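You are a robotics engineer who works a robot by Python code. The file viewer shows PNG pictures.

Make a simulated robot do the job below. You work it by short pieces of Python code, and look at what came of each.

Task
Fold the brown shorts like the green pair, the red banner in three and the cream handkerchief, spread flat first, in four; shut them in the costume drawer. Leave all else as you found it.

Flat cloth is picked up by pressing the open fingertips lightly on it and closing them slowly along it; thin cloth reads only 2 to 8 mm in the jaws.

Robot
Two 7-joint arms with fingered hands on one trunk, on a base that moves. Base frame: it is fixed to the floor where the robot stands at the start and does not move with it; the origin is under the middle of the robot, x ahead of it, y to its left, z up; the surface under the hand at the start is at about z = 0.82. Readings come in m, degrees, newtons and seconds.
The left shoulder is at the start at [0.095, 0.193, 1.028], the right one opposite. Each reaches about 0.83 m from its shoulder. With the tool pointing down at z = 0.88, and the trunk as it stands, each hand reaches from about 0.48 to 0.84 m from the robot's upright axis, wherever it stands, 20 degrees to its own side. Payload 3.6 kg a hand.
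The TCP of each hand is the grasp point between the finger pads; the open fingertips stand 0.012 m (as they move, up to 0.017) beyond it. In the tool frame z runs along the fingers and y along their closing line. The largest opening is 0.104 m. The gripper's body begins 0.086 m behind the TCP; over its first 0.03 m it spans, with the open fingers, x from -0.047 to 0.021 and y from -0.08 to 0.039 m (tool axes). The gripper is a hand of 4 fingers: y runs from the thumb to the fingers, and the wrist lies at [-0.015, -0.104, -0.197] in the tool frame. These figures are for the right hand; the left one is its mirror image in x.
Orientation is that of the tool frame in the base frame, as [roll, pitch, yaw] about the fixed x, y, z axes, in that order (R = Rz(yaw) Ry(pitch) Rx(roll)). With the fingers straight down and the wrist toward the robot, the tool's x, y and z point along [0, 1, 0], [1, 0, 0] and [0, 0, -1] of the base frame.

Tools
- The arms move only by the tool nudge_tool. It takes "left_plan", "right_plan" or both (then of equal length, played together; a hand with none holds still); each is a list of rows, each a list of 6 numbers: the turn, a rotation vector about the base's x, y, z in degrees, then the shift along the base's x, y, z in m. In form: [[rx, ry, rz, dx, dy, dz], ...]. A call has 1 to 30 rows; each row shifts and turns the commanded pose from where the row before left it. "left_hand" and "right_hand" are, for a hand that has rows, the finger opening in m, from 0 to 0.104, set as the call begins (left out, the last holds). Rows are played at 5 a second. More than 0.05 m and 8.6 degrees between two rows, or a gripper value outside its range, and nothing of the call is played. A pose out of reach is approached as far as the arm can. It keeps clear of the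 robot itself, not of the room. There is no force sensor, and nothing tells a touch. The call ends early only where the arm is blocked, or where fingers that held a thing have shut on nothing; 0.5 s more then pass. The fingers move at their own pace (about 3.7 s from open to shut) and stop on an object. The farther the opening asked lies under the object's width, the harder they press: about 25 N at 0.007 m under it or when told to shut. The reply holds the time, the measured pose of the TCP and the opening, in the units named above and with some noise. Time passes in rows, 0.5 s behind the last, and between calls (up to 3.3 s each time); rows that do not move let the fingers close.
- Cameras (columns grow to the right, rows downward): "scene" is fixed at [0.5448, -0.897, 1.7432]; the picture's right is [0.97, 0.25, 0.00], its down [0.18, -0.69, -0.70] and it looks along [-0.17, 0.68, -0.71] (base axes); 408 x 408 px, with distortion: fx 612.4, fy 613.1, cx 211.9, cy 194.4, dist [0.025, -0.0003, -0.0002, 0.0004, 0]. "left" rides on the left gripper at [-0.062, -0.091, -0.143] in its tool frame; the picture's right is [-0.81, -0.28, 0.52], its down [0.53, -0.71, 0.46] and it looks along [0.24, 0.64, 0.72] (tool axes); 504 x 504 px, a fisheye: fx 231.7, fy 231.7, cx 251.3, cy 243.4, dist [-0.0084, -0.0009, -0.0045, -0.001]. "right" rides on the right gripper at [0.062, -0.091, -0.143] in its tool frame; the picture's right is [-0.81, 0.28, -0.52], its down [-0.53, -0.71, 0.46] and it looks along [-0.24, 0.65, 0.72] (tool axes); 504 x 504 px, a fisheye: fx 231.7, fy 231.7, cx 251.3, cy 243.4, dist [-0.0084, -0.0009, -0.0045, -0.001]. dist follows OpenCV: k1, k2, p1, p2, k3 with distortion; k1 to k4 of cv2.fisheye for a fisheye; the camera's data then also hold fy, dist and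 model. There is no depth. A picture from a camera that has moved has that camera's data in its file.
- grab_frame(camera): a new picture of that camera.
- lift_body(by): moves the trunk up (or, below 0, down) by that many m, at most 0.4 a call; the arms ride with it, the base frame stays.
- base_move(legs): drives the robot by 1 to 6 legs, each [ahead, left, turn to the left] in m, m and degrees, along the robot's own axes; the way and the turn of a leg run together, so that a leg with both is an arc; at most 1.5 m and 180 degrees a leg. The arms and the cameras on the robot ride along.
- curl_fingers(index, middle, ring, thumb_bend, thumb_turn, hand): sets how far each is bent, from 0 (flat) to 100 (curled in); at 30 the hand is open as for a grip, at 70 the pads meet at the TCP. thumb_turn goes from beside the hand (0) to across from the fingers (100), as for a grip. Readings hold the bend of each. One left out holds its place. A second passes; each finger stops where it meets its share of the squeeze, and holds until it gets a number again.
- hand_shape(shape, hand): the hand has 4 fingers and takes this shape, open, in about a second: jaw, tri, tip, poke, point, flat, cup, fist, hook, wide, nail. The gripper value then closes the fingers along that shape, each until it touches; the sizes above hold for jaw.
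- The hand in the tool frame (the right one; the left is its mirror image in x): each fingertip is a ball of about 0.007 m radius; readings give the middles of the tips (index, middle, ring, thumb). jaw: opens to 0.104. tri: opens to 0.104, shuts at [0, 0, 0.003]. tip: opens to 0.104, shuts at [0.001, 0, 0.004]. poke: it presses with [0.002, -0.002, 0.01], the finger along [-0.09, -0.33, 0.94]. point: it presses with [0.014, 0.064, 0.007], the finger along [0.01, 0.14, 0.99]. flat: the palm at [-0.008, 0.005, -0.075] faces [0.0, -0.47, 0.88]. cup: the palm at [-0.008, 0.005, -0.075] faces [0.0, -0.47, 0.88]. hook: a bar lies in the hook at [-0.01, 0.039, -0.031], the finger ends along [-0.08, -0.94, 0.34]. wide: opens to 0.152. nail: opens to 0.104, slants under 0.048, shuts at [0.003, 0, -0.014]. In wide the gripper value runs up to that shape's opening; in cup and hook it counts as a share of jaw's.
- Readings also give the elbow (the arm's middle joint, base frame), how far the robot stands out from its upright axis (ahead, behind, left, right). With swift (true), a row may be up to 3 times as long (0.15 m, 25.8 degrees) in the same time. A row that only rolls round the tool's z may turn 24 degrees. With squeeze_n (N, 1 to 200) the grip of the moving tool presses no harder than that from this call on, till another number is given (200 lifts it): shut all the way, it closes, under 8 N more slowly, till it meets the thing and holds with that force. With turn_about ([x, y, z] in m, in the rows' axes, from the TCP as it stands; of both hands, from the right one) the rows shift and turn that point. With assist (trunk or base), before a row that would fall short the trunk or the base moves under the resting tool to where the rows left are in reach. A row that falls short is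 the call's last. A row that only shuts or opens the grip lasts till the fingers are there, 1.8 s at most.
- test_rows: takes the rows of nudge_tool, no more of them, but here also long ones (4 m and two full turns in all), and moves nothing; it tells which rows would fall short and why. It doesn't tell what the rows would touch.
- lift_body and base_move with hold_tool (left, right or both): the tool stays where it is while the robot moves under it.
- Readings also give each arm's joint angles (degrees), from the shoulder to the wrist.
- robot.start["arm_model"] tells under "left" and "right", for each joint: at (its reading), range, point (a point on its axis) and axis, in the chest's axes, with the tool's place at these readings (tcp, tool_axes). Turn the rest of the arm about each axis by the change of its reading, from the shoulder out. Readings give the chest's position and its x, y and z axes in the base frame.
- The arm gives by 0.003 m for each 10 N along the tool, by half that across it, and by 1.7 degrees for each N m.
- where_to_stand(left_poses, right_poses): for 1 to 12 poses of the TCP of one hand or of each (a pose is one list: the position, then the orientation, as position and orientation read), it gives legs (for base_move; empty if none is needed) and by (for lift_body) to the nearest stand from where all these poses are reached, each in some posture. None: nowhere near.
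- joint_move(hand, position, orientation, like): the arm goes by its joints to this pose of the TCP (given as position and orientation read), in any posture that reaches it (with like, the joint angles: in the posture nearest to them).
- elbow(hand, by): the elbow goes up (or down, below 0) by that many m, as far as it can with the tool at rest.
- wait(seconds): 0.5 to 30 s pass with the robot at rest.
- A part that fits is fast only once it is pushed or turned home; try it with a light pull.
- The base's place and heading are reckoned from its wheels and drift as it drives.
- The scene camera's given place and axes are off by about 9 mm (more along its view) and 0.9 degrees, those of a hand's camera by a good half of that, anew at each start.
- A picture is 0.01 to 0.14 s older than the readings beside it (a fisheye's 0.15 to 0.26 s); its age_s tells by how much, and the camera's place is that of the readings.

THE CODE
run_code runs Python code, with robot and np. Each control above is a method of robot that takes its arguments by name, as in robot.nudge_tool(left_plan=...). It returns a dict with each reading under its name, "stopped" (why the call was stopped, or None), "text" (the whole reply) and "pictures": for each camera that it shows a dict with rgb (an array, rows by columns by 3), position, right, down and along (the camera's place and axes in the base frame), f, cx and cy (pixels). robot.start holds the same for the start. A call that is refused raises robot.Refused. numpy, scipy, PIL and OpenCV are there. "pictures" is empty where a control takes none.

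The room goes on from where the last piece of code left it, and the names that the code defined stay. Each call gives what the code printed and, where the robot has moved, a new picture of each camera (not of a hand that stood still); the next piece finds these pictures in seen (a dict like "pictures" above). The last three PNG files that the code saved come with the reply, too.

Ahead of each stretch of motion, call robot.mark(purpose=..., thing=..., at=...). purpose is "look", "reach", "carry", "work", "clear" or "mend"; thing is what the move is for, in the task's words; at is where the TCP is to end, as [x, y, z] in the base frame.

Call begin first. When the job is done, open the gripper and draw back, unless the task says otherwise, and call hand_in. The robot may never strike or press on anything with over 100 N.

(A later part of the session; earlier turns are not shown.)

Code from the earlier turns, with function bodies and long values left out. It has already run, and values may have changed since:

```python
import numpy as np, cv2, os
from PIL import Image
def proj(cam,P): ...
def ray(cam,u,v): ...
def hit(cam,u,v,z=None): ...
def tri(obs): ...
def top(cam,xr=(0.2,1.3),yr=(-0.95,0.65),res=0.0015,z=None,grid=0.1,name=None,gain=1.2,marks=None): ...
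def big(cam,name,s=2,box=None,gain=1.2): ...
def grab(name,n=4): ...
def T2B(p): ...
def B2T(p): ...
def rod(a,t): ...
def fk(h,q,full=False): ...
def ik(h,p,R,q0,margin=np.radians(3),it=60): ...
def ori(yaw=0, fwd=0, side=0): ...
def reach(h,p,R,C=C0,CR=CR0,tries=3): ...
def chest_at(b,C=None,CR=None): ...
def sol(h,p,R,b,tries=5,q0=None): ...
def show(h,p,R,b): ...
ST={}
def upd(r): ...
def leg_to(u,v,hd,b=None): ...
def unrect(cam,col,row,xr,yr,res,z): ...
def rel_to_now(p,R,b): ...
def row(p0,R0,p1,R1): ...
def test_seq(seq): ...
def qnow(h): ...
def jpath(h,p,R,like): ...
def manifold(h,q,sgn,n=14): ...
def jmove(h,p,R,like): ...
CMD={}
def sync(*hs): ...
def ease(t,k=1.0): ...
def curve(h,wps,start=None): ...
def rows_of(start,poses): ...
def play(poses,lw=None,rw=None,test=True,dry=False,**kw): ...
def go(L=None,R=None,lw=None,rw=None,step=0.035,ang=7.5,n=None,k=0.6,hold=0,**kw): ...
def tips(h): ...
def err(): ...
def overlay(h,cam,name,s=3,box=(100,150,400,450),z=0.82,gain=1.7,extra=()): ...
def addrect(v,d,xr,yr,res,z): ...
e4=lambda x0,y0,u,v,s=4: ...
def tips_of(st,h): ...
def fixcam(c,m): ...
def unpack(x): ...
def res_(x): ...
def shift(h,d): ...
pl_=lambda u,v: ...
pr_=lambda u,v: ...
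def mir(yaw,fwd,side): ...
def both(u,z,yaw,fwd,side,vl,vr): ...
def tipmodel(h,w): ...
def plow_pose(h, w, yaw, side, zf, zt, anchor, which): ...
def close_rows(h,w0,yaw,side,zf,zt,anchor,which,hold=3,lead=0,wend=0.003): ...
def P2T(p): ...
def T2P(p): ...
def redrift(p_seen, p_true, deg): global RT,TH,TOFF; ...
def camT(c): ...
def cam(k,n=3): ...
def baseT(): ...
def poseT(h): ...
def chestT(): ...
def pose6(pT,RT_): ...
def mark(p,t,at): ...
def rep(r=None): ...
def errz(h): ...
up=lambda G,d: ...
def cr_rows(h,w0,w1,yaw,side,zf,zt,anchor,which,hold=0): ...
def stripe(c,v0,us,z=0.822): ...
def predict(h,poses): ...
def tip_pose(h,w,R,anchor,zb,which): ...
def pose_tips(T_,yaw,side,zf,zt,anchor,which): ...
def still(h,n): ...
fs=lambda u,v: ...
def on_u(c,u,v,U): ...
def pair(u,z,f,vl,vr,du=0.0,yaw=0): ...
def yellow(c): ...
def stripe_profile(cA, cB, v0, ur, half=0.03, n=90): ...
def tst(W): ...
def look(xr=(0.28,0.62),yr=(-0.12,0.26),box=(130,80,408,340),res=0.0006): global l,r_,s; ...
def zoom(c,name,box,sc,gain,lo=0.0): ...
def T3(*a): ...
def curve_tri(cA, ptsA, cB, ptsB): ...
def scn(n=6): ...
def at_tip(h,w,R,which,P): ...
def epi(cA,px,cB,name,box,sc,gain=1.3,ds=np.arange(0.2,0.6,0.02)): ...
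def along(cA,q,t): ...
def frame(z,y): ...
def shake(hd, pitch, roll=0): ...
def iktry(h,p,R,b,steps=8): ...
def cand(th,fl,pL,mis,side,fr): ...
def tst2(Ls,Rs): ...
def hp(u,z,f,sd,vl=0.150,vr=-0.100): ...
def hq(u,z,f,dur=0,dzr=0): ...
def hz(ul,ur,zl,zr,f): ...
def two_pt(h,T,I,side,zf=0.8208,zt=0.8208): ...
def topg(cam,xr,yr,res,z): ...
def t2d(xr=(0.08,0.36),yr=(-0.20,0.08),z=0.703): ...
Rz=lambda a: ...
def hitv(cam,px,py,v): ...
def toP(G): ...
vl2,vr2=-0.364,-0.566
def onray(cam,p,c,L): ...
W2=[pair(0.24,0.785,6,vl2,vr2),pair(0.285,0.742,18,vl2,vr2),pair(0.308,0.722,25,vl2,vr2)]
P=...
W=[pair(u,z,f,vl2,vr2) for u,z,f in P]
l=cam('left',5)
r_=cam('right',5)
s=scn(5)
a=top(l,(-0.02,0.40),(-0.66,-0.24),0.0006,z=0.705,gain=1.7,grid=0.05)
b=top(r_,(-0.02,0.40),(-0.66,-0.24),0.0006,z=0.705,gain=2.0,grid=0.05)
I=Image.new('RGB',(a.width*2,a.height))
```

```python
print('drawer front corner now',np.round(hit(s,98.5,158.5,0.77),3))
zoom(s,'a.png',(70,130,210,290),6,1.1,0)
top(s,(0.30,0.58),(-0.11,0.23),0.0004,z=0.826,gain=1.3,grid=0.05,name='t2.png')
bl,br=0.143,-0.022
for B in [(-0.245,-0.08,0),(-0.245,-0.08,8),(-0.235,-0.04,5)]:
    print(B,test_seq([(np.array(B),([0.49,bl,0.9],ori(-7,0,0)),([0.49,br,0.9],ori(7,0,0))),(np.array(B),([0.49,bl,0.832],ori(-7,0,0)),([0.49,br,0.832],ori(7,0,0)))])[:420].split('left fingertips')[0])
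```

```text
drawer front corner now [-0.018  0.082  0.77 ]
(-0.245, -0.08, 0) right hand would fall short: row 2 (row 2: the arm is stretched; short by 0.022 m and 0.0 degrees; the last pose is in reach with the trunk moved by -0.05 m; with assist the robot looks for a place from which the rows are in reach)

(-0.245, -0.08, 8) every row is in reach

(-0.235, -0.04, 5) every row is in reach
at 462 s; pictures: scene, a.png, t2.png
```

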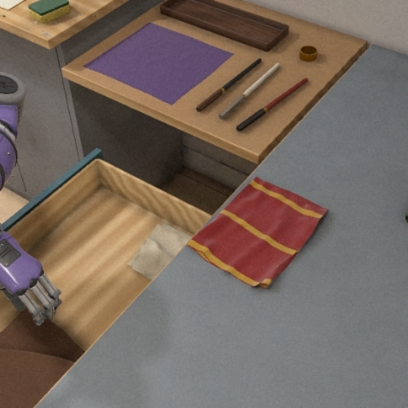

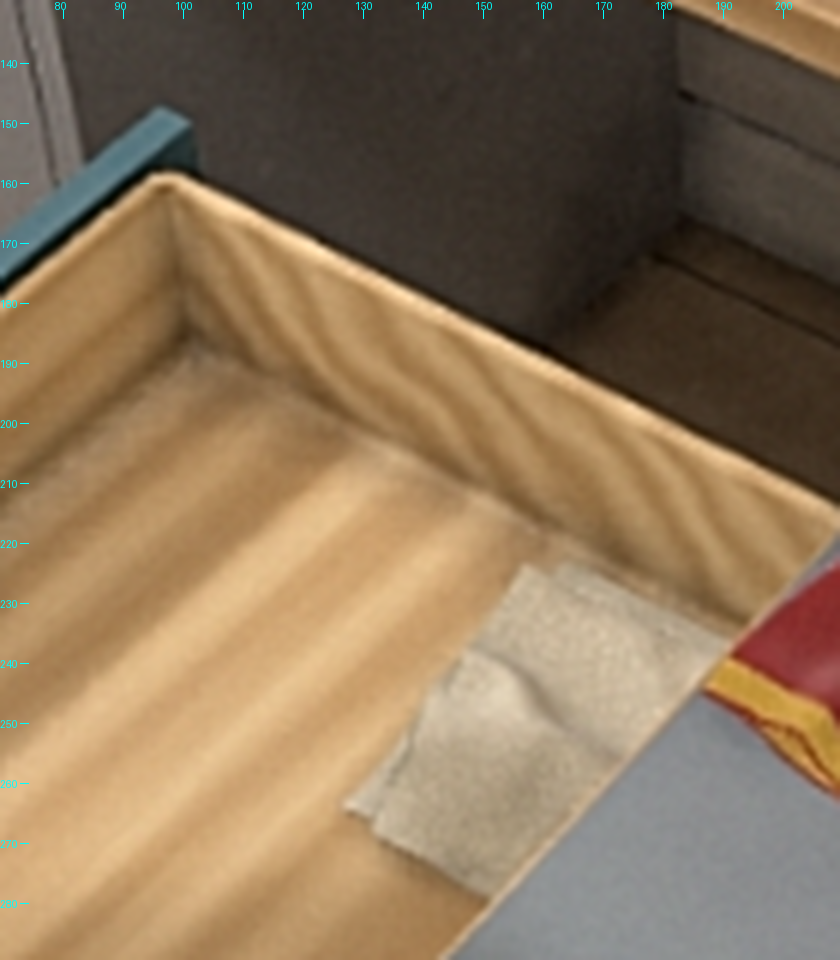

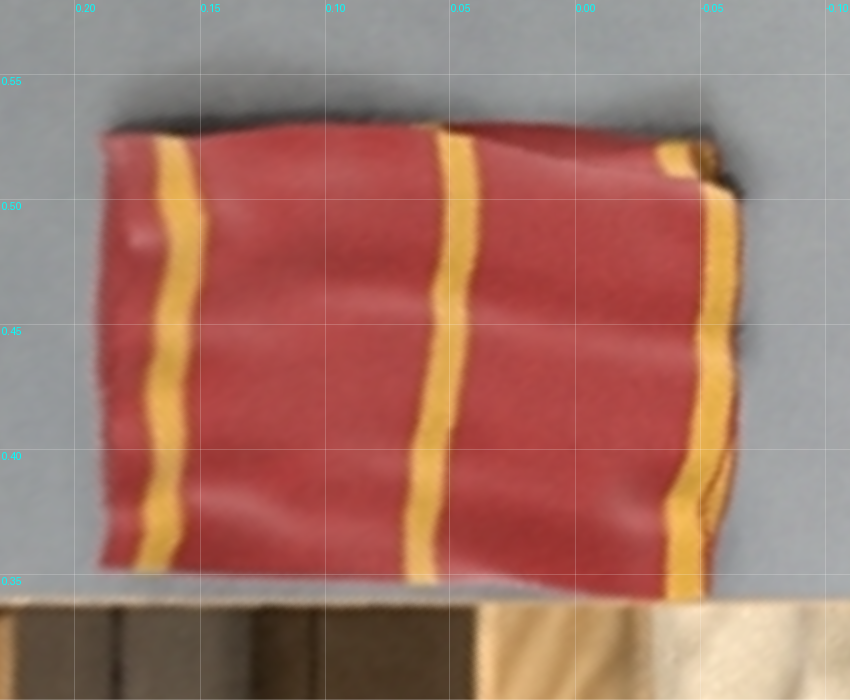

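```python
B3=np.array([-0.245,-0.07,7])
AL=rel_to_now([0.44,bl,0.925],ori(-7,6,0),B3); AR=rel_to_now([0.44,br,0.925],ori(7,6,0),B3); print(AL[0],AR[0])
mark('reach','red banner',[0.49,0.06,0.832])
r=go(L=[AL],R=[AR],lw=0.055,rw=0.055)
if r is not None and not r.get('stopped'):
    r=upd(robot.base_move(legs=[leg_to(*B3)])); sync(); print(r['stopped'],baseT())
print(poseT('left')[0],poseT('right')[0],ST['left_joint angles'],ST['right_joint angles'])
look((0.30,0.60),(-0.11,0.23),box=(60,100,408,360),res=0.0005)
```

```text
[ 0.3110913  -0.33870532  0.925     ] [ 0.28984002 -0.50233106  0.925     ]
None [-0.23822347 -0.0618612   7.        ]
[0.44424969 0.14785196 0.9247    ] [ 0.44366286 -0.01679319  0.9253    ] [103.9, 30.9, -67.8, 74.4, 53.3, -60.5, 29.0] [99.2, 17.2, -62.1, 77.9, 31.5, -78.0, 51.3]
at 468 s; pictures: scene, right, left, s.png, lr.png, t2.png
```

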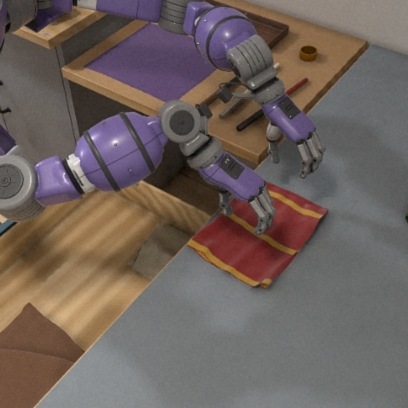

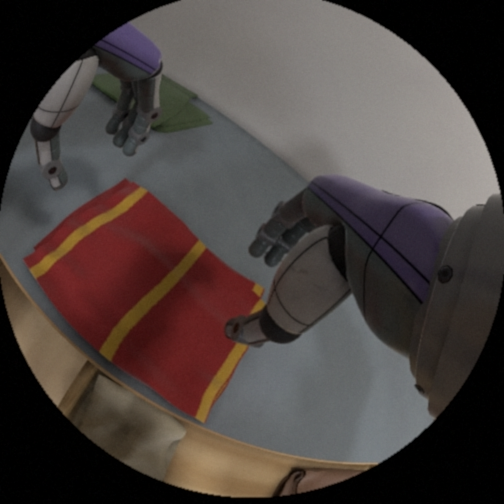

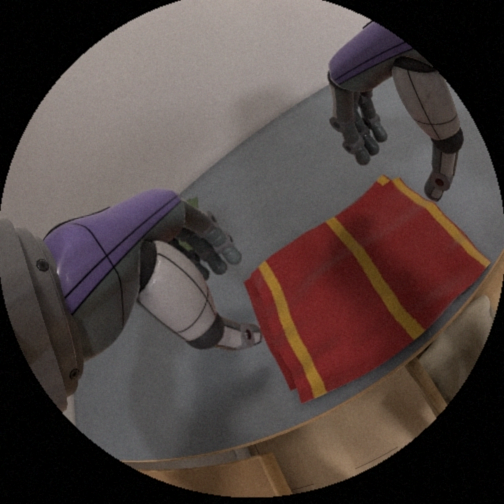

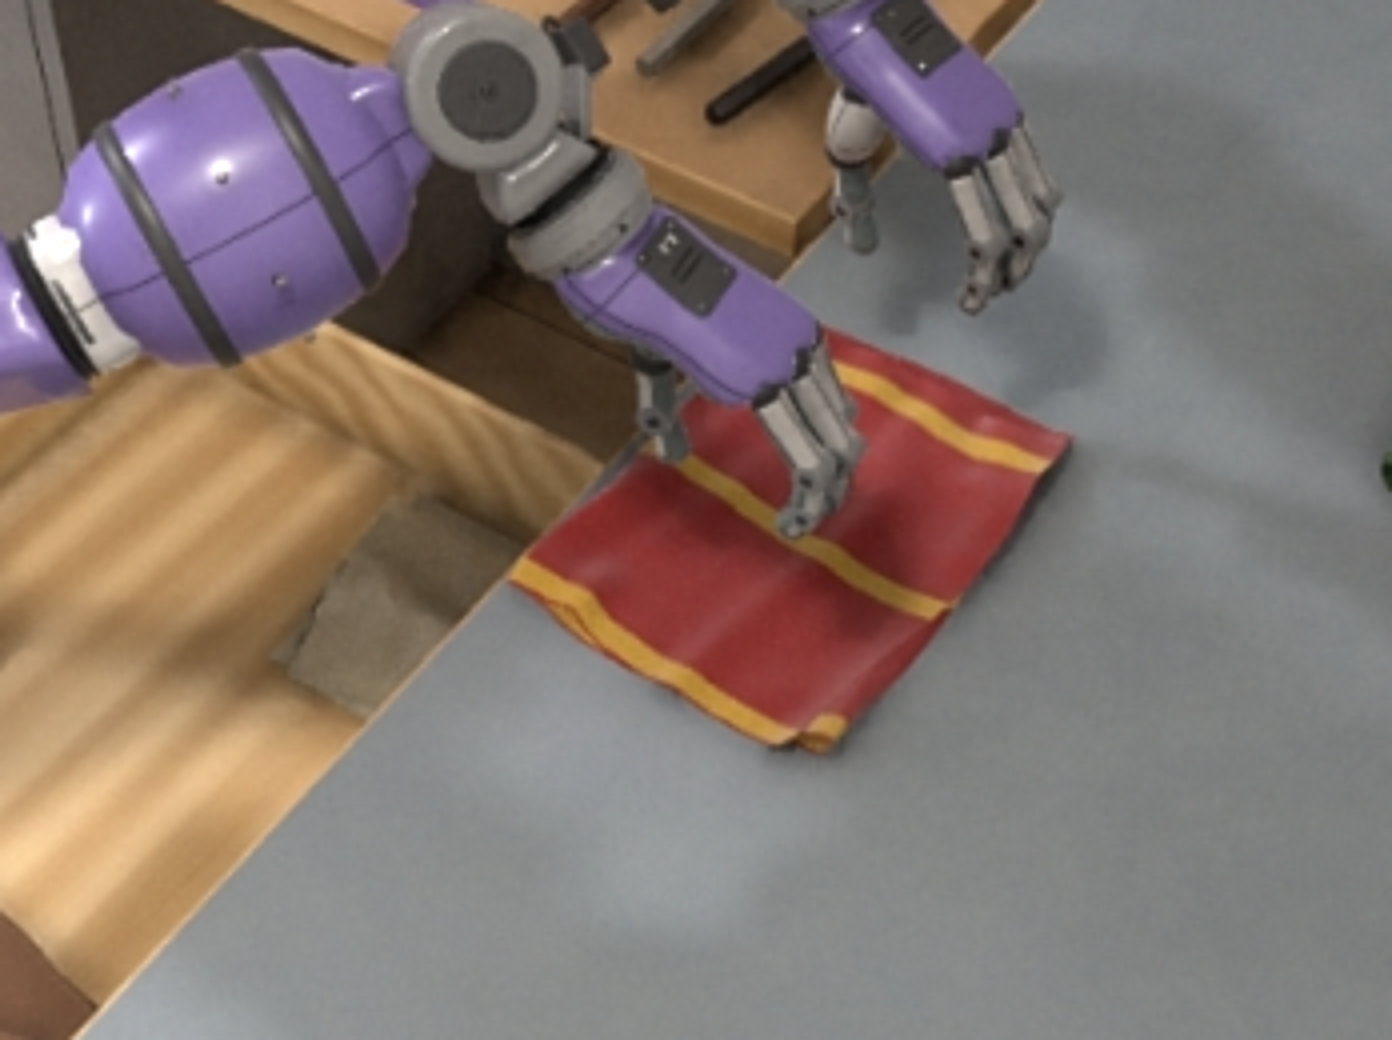

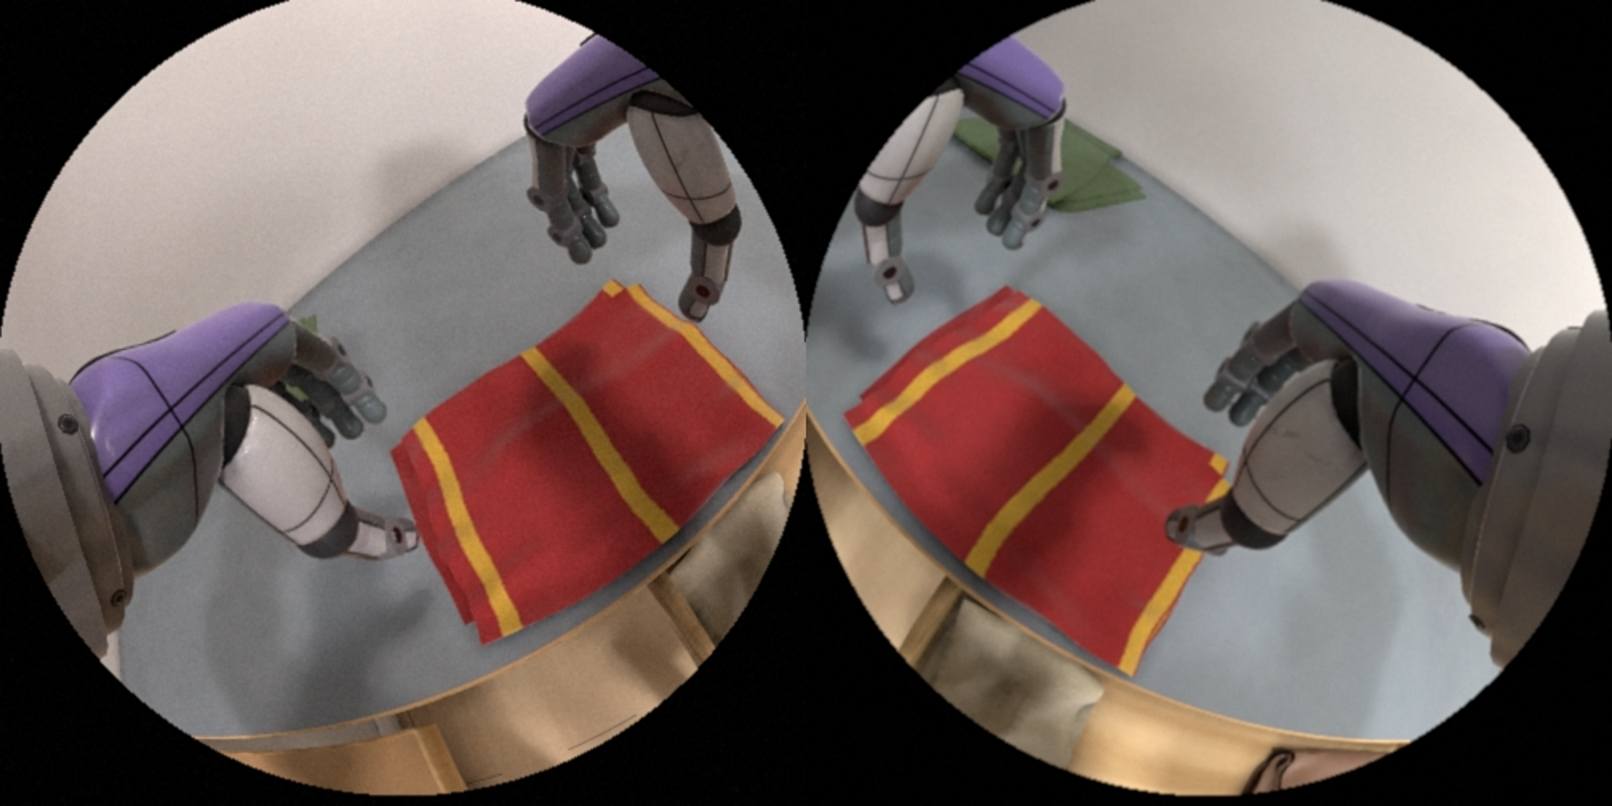

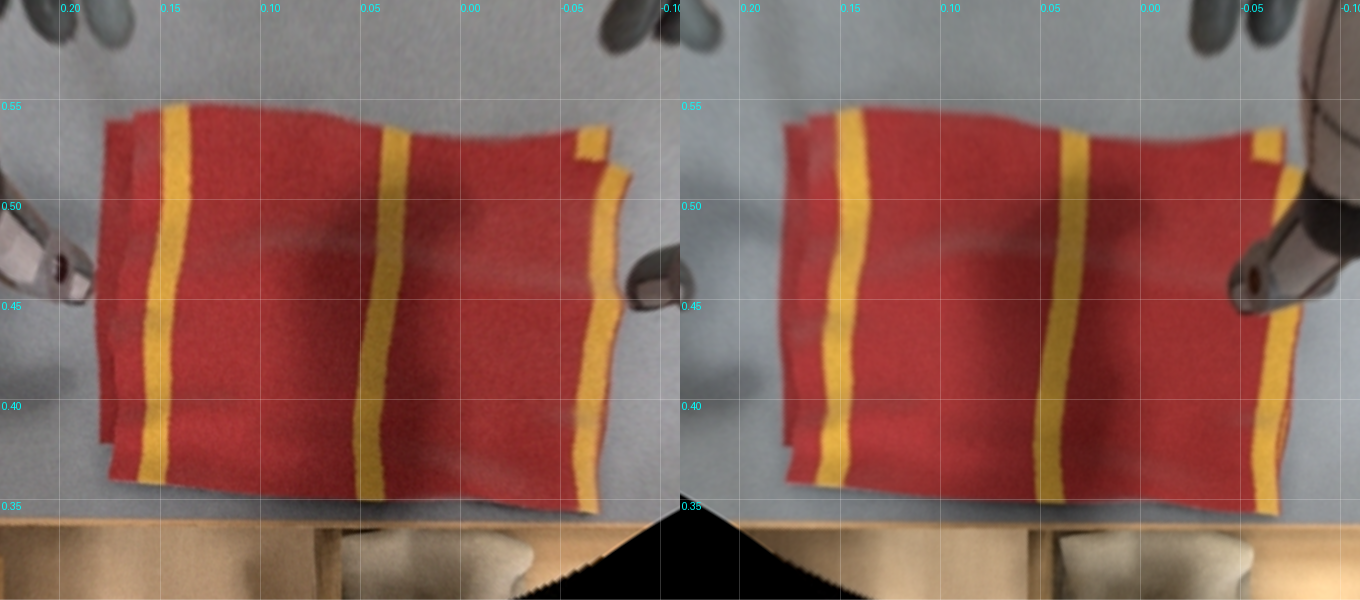

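```python
redrift([0.338,0.045],[0.333,0.057],0.0); sync()
print(poseT('left')[0],baseT())
w=0.055
GL=plow_pose('left',w,-7,0,0.8205,0.8212,(0.514,bl-0.010),0)[:2]; GR=plow_pose('right',w,7,0,0.8205,0.8212,(0.499,br+0.010),0)[:2]
print(np.round(GL[0]+tipmodel('left',w)@GL[1].T,3),np.round(GR[0]+tipmodel('right',w)@GR[1].T,3))
print(tst([(up(GL,0.025),up(GR,0.025)),(GL,GR)])[:200]); print(predict('left',[up(GL,0.025),GL]),predict('right',[up(GR,0.025),GR]))
r=go(L=[up(GL,0.025)],R=[up(GR,0.025)],step=0.022,hold=1); err()
bL,bR=errz('left'),errz('right')
l=cam('left',4); r_=cam('right',4); s=scn(4)
overlay('left',l,'a.png',s=4,box=(150,170,390,410),z=0.824,gain=1.6)
overlay('right',r_,'b.png',s=4,box=(120,170,360,410),z=0.824,gain=1.8)
big(s,'s.png',6,box=(170,150,360,310))
```

```text
[0.43924969 0.15985196 0.9247    ] [-0.24322347 -0.0498612   7.        ]
[[0.514 0.133 0.828]
 [0.516 0.15  0.828]
 [0.519 0.166 0.832]
 [0.445 0.148 0.828]] [[ 0.499 -0.012  0.828]
 [ 0.501 -0.029  0.828]
 [ 0.504 -0.045  0.832]
 [ 0.43  -0.027  0.828]]
every row is in reach
(np.float64(0.963), np.float64(0.994), array([102.,  14., -70.,  42.,  58., -50.,  15.])) (np.float64(0.951), np.float64(0.964), array([ 95.,  13., -64.,  59.,  34., -65.,  44.]))
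left err [-0.4 -0.5  0.2] rot [ 0.   0.1 -0.3] w 0.0538 bend [49.0, 49.0, 49.0, 49.0, 100.0] tipz [0.8456 0.8459 0.8498 0.8463]
right err [-0.5 -0.1  0.1] rot [ 0.1 -0.2  0.1] w 0.0546 bend [50.0, 49.0, 49.0, 48.0, 100.0] tipz [0.846  0.846  0.8496 0.8466]
at 469 s; pictures: scene, right, left, a.png, b.png, s.png
```

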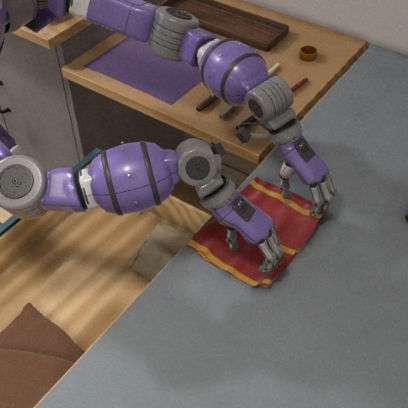

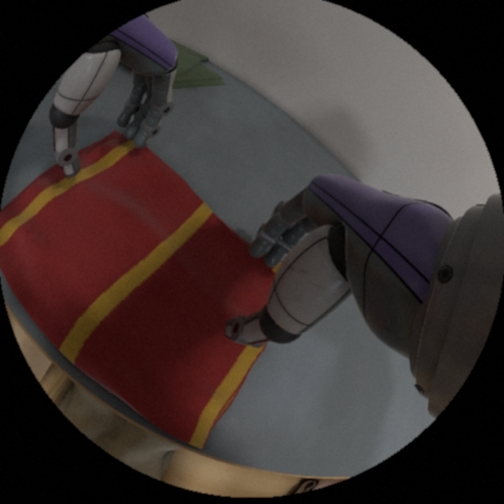

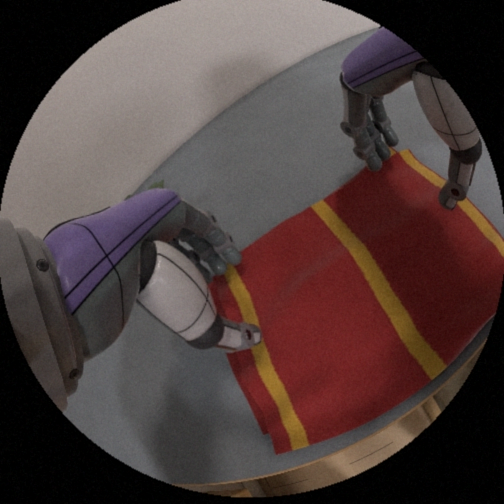

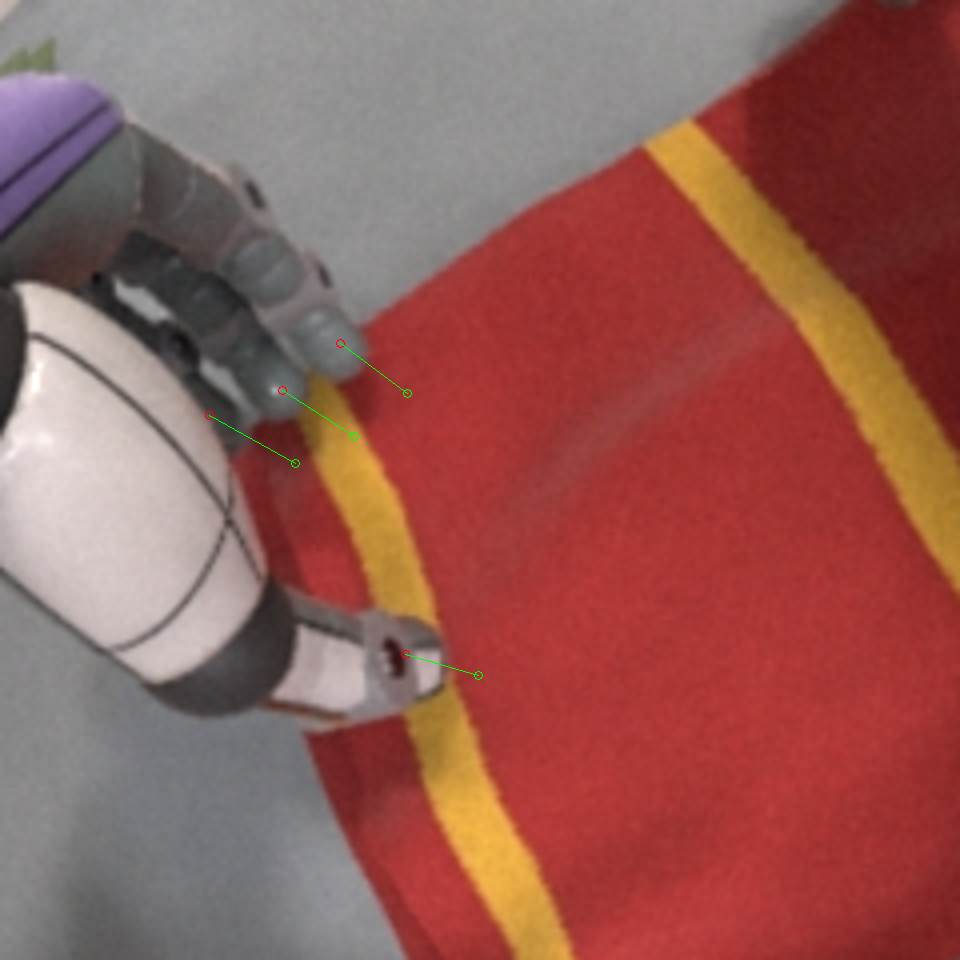

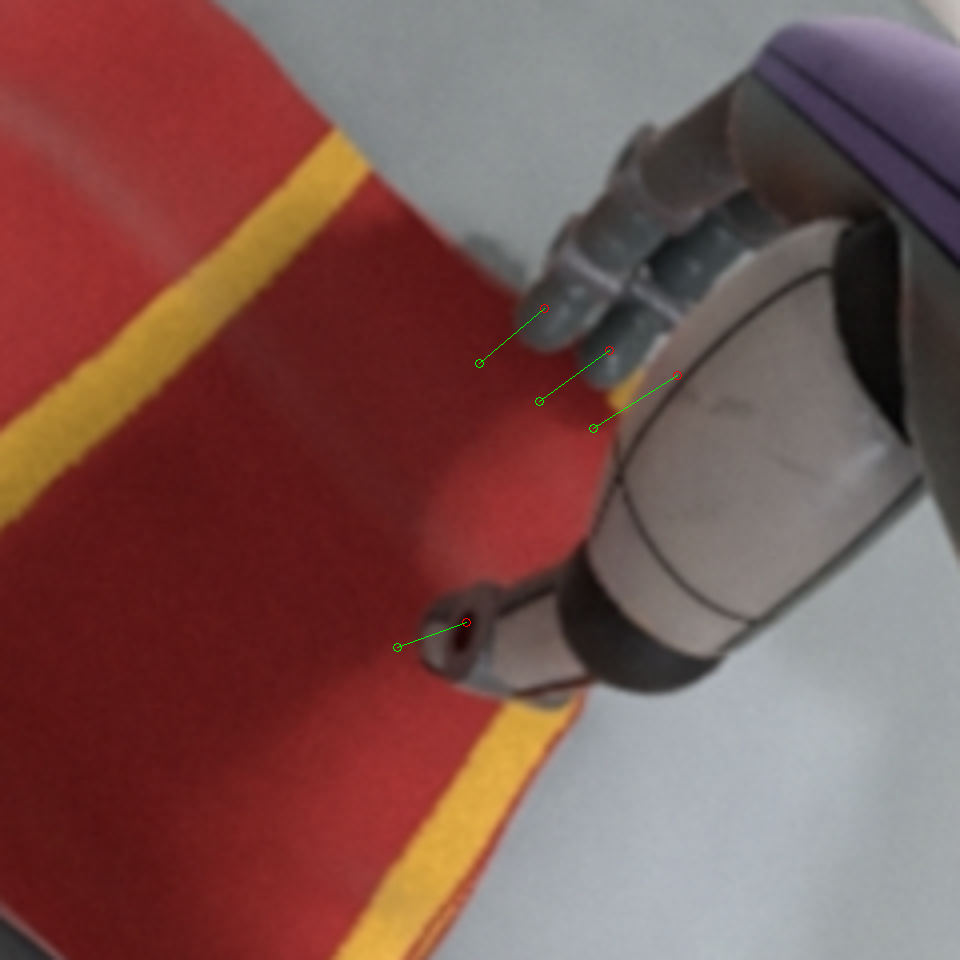

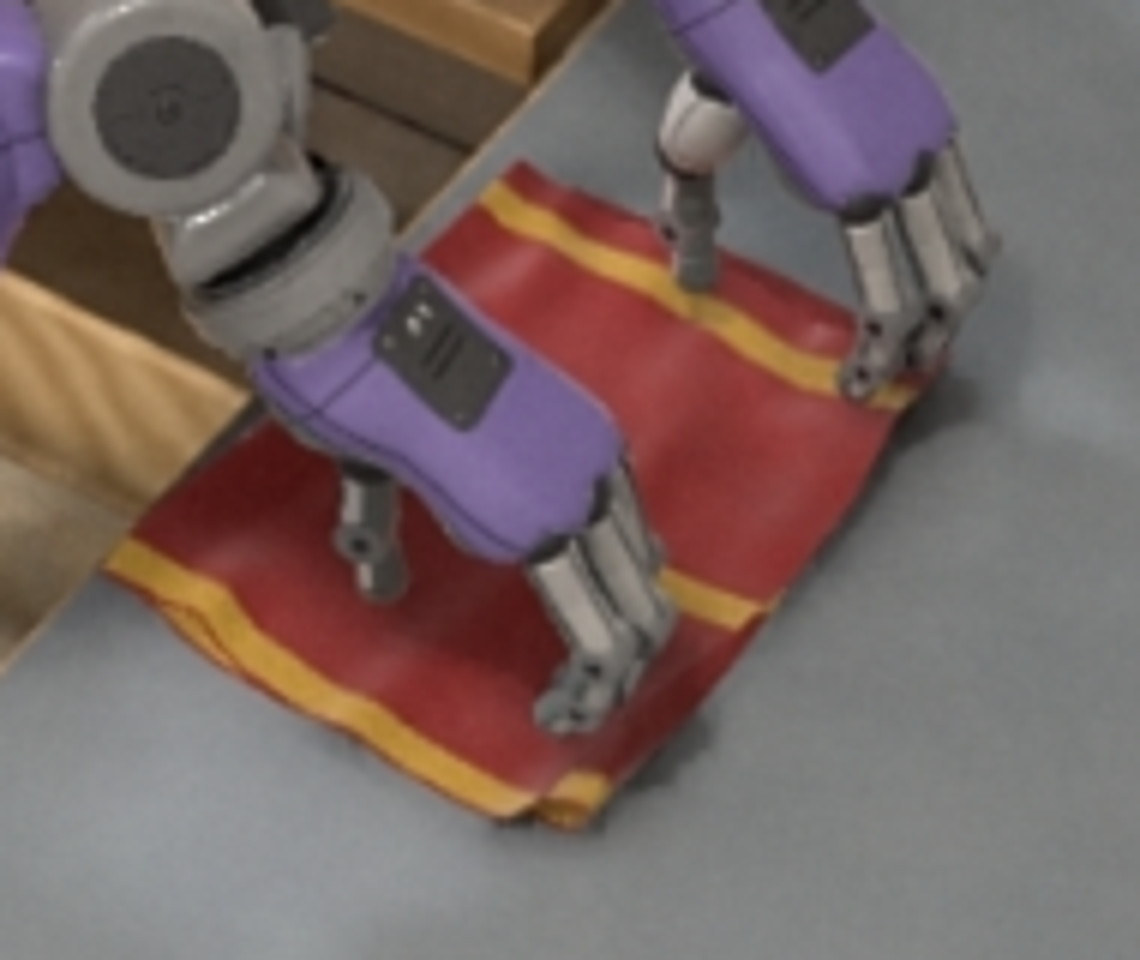

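```python
r=go(L=[up(GL,0.0012)],R=[up(GR,0.0012)],step=0.008,hold=1); err()
for i in range(3):
    dl=np.clip((errz('left')-bL)-0.0012,-0.0012,0.002); dr=np.clip((errz('right')-bR)-0.0012,-0.0012,0.002)
    if abs(dl)<0.0006 and abs(dr)<0.0006: break
    r=play({'left':shift('left',[0,0,dl]),'right':shift('right',[0,0,dr])}); err()
l=cam('left',4); r_=cam('right',4); s=scn(4)
big(l,'a.png',3,box=(150,120,504,410),gain=1.6)
big(s,'s.png',6,box=(170,150,360,310))
```

```text
left err [-0.2 -0.6  0.9] rot [-0.  -0.  -0.3] w 0.0539 bend [49.0, 49.0, 49.0, 49.0, 100.0] tipz [0.8226 0.8229 0.8268 0.8231]
right err [-0.4 -0.4  1. ] rot [ 0.1 -0.2  0.1] w 0.0547 bend [50.0, 48.0, 49.0, 48.0, 100.0] tipz [0.8231 0.8231 0.8267 0.8237]
at 470 s; pictures: scene, right, left, a.png, s.png
```

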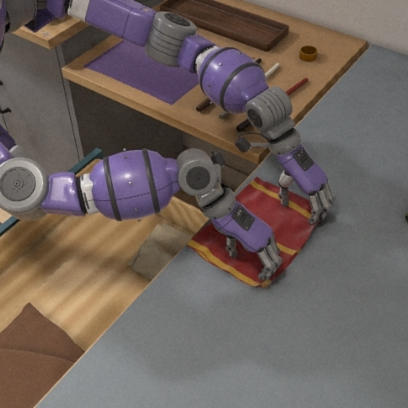

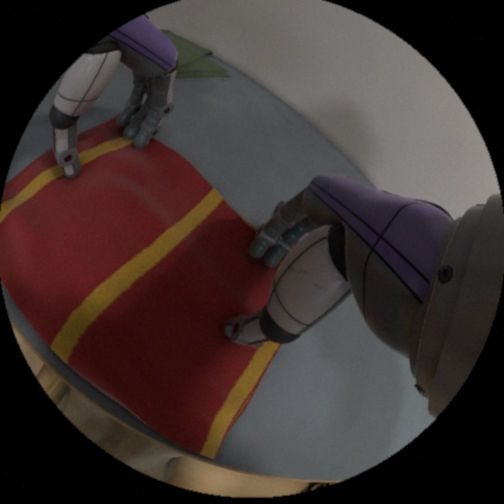

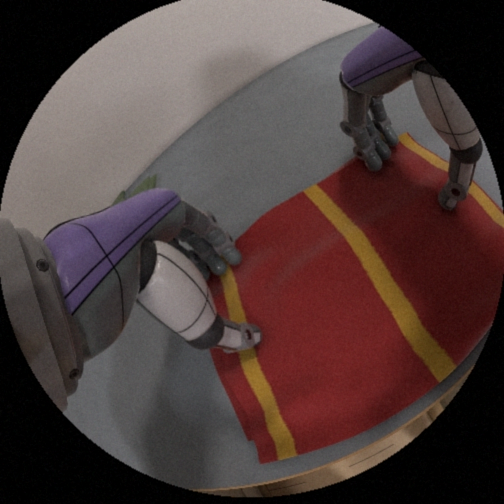

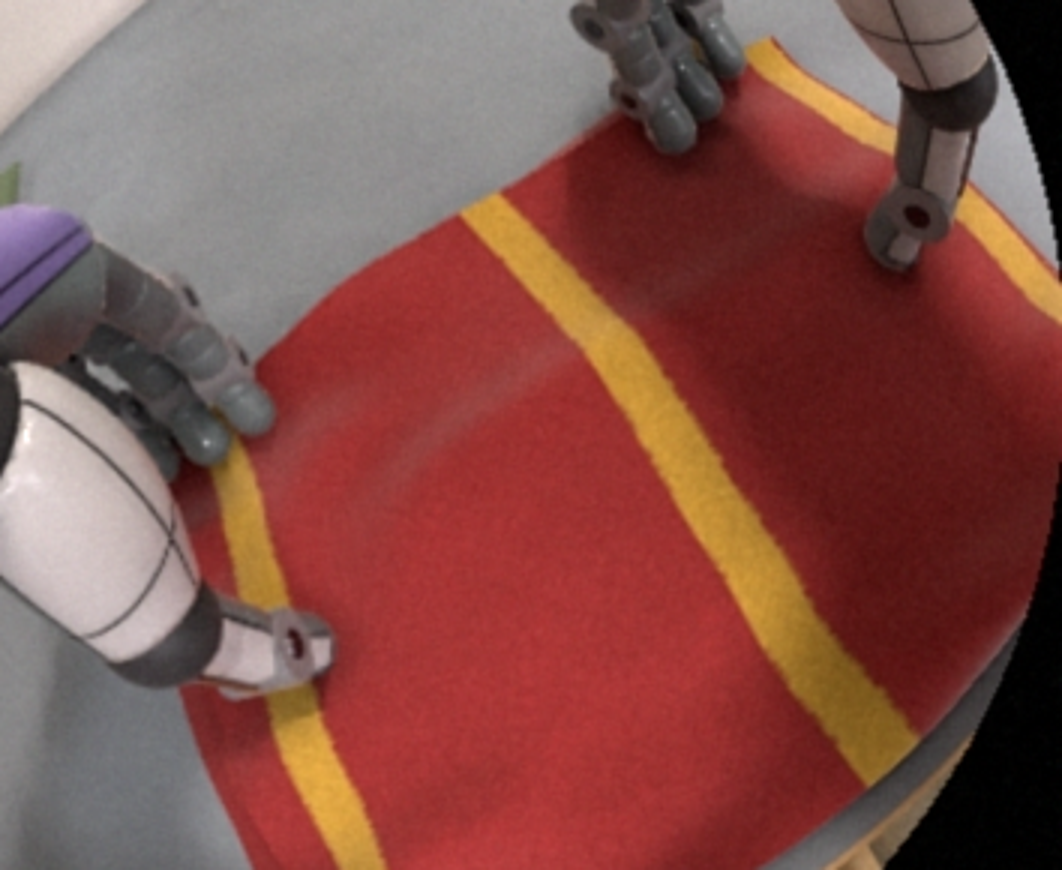

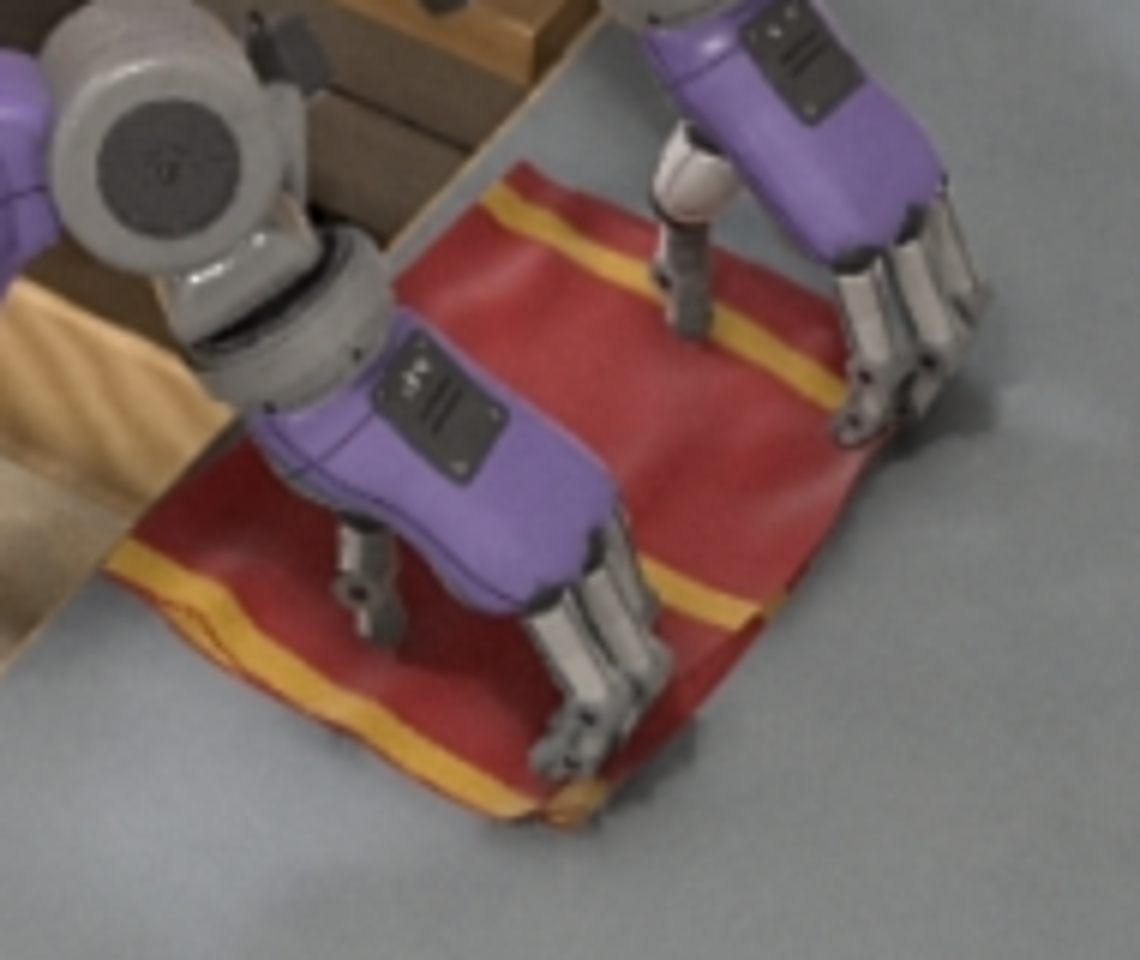

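```python
r=play({'left':shift('left',[0,0,-0.0008])*11,'right':shift('right',[0,0,-0.0007])*11},lw=0.0,rw=0.0); err()
l0=cam('left',3)
pl,Rl=CMD['left']; pr,Rr=CMD['right']
mark('carry','red banner',(pl+pr)/2+np.array([-0.01,0,0.05]))
if not r.get('stopped'):
    r=go(L=[(pl+np.array([-0.01,0,0.05]),Rl)],R=[(pr+np.array([-0.01,0,0.05]),Rr)],step=0.012,hold=1); err()
l=cam('left',4); r_=cam('right',4); s=scn(4)
big(l0,'b.png',3,box=(150,120,504,470),gain=1.6)
big(l,'a.png',3,box=(150,120,504,470),gain=1.6)
big(s,'s.png',6,box=(170,150,360,310))
```

```text
left err [-0.4 -1.2  2.9] rot [-0.  -0.1 -0.3] w 0.0 bend [70.0, 70.0, 71.0, 68.0, 100.0] tipz [0.8239 0.8236 0.8263 0.8237]
right err [-0.4 -0.1  3.1] rot [ 0.  -0.3  0.1] w 0.0 bend [70.0, 71.0, 72.0, 70.0, 100.0] tipz [0.8231 0.8244 0.828  0.824 ]
left err [-0.5 -0.6 -0. ] rot [-0.  -0.  -0.2] w 0.0 bend [70.0, 70.0, 71.0, 68.0, 100.0] tipz [0.871  0.8707 0.8734 0.8708]
right err [-0.2  0.  -0.1] rot [ 0.1 -0.2 -0. ] w 0.0 bend [70.0, 71.0, 72.0, 70.0, 100.0] tipz [0.8712 0.8711 0.8747 0.8708]
at 477 s; pictures: scene, right, left, b.png, a.png, s.png
```

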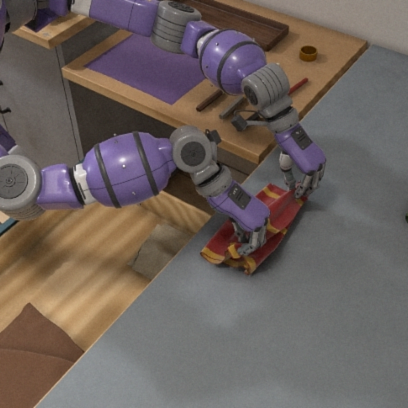

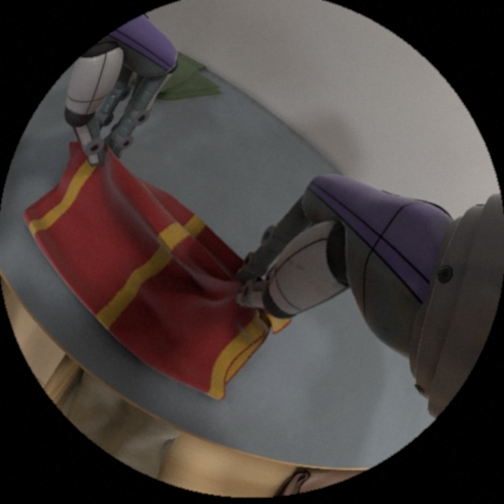

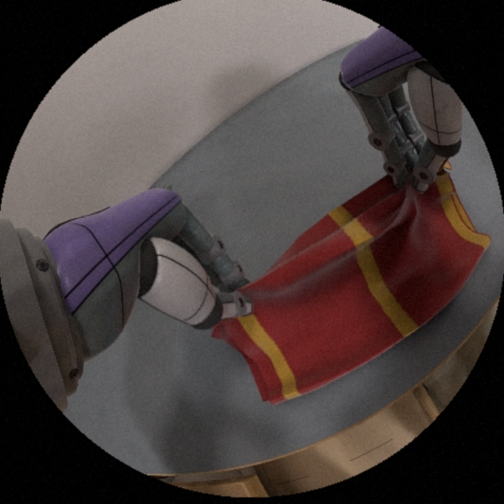

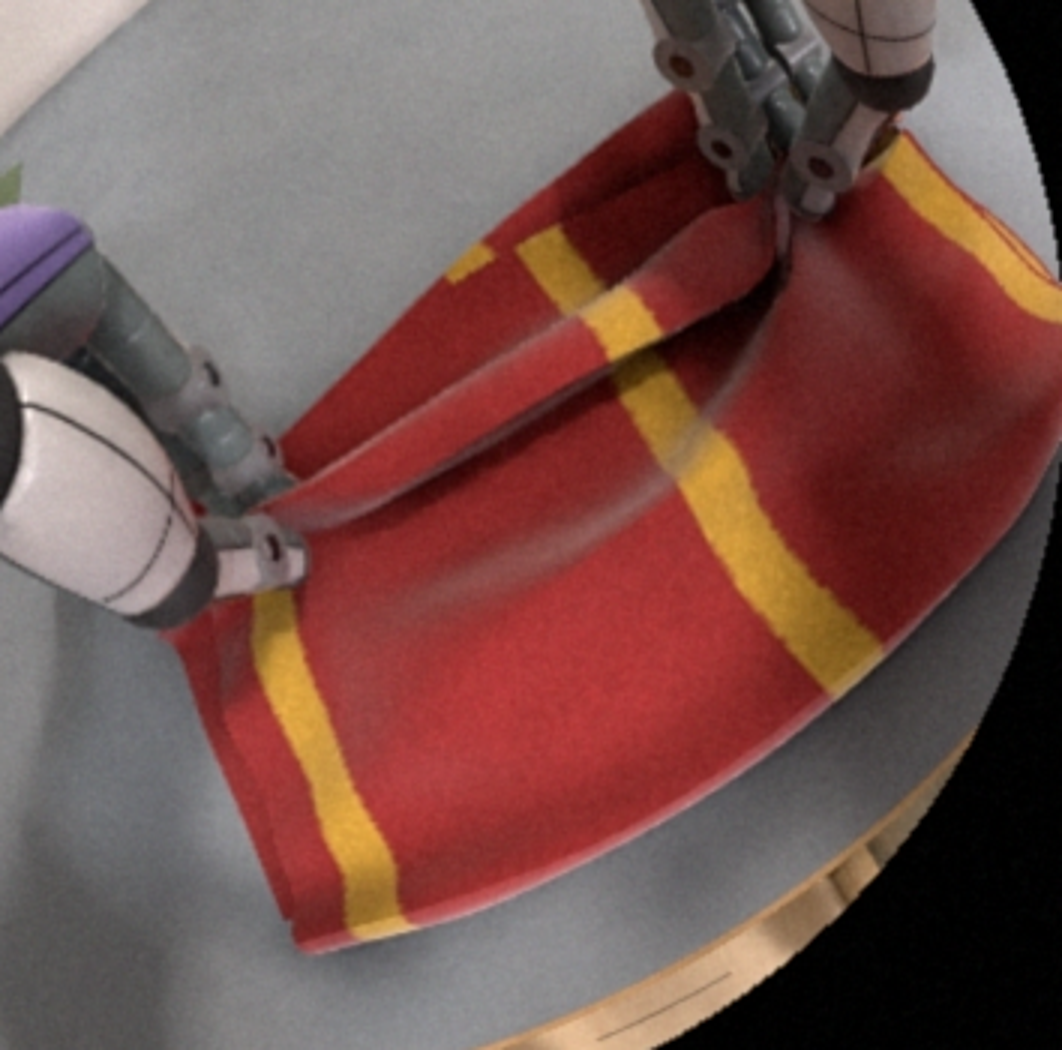

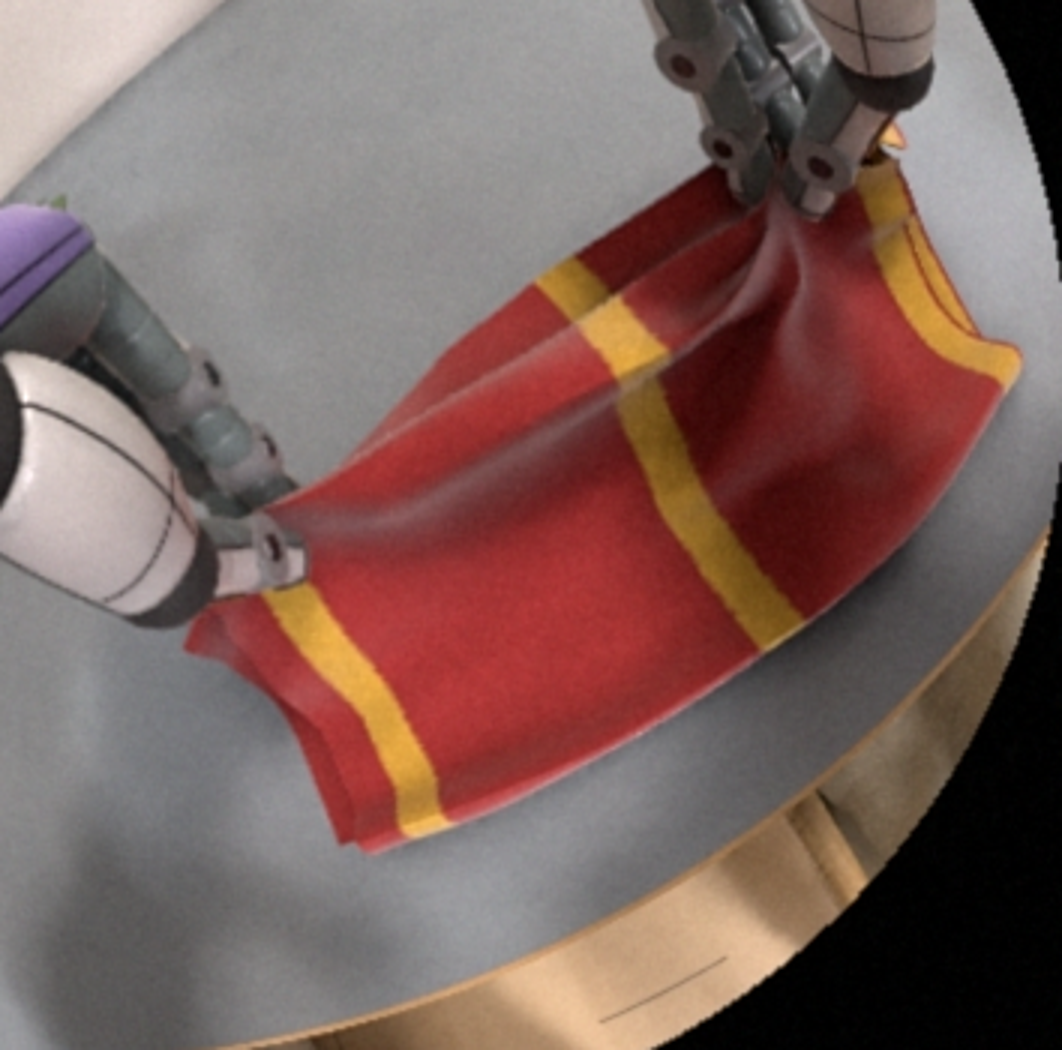

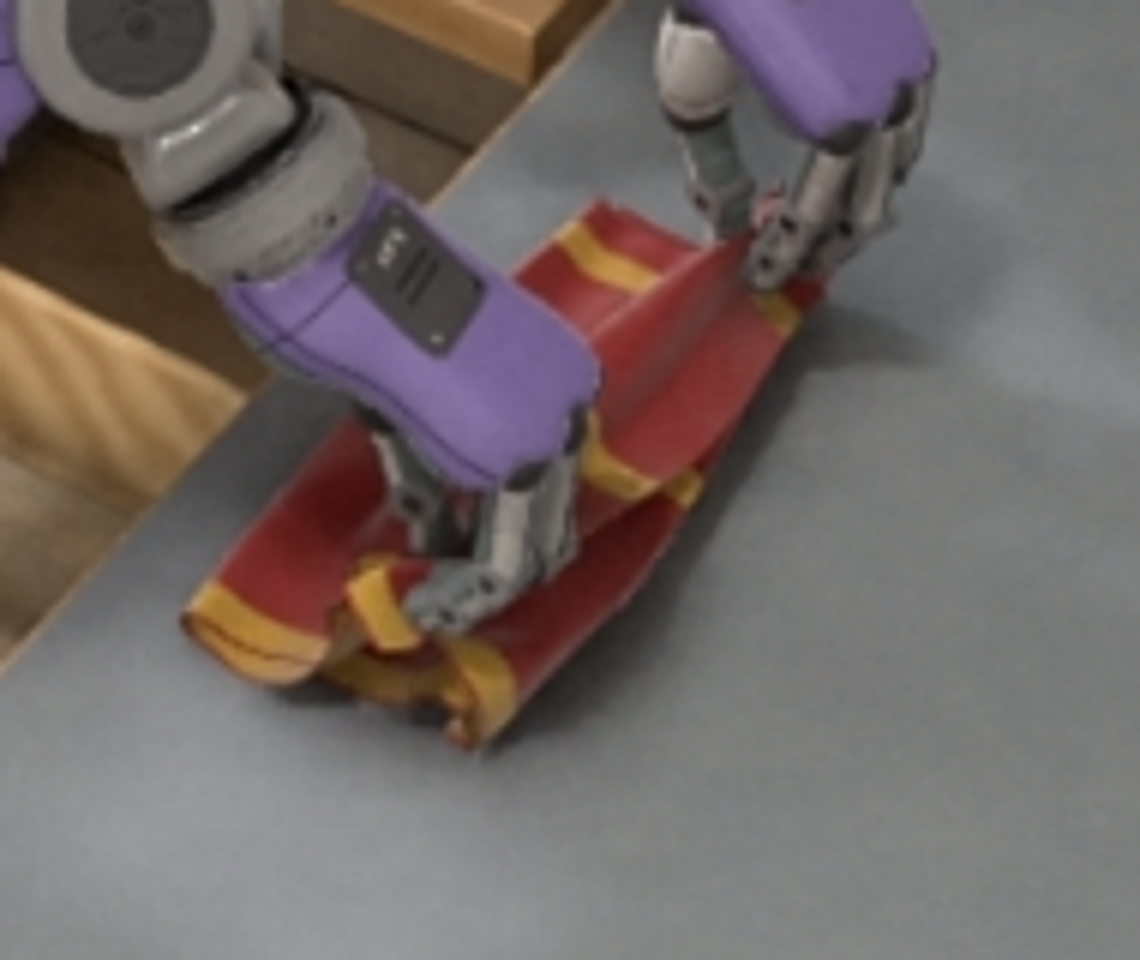

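```python
s=scn(10); r_=cam('right',6); l=cam('left',6)
zoom(s,'s.png',(195,180,315,285),10,1.4,10)
zoom(r_,'b.png',(10,110,310,420),4,2.0,0)
zoom(l,'a.png',(190,250,330,420),6,1.8,0)
for nm,a,b in [('lower fold R',(250,273),(280,329))]: print(nm,T3((s,*a),(r_,*b)))
```

```text
lower fold R (array([ 0.4726, -0.0685,  0.8453]), array([0.0207, 0.0207]))
at 477 s; pictures: s.png, b.png, a.png
```

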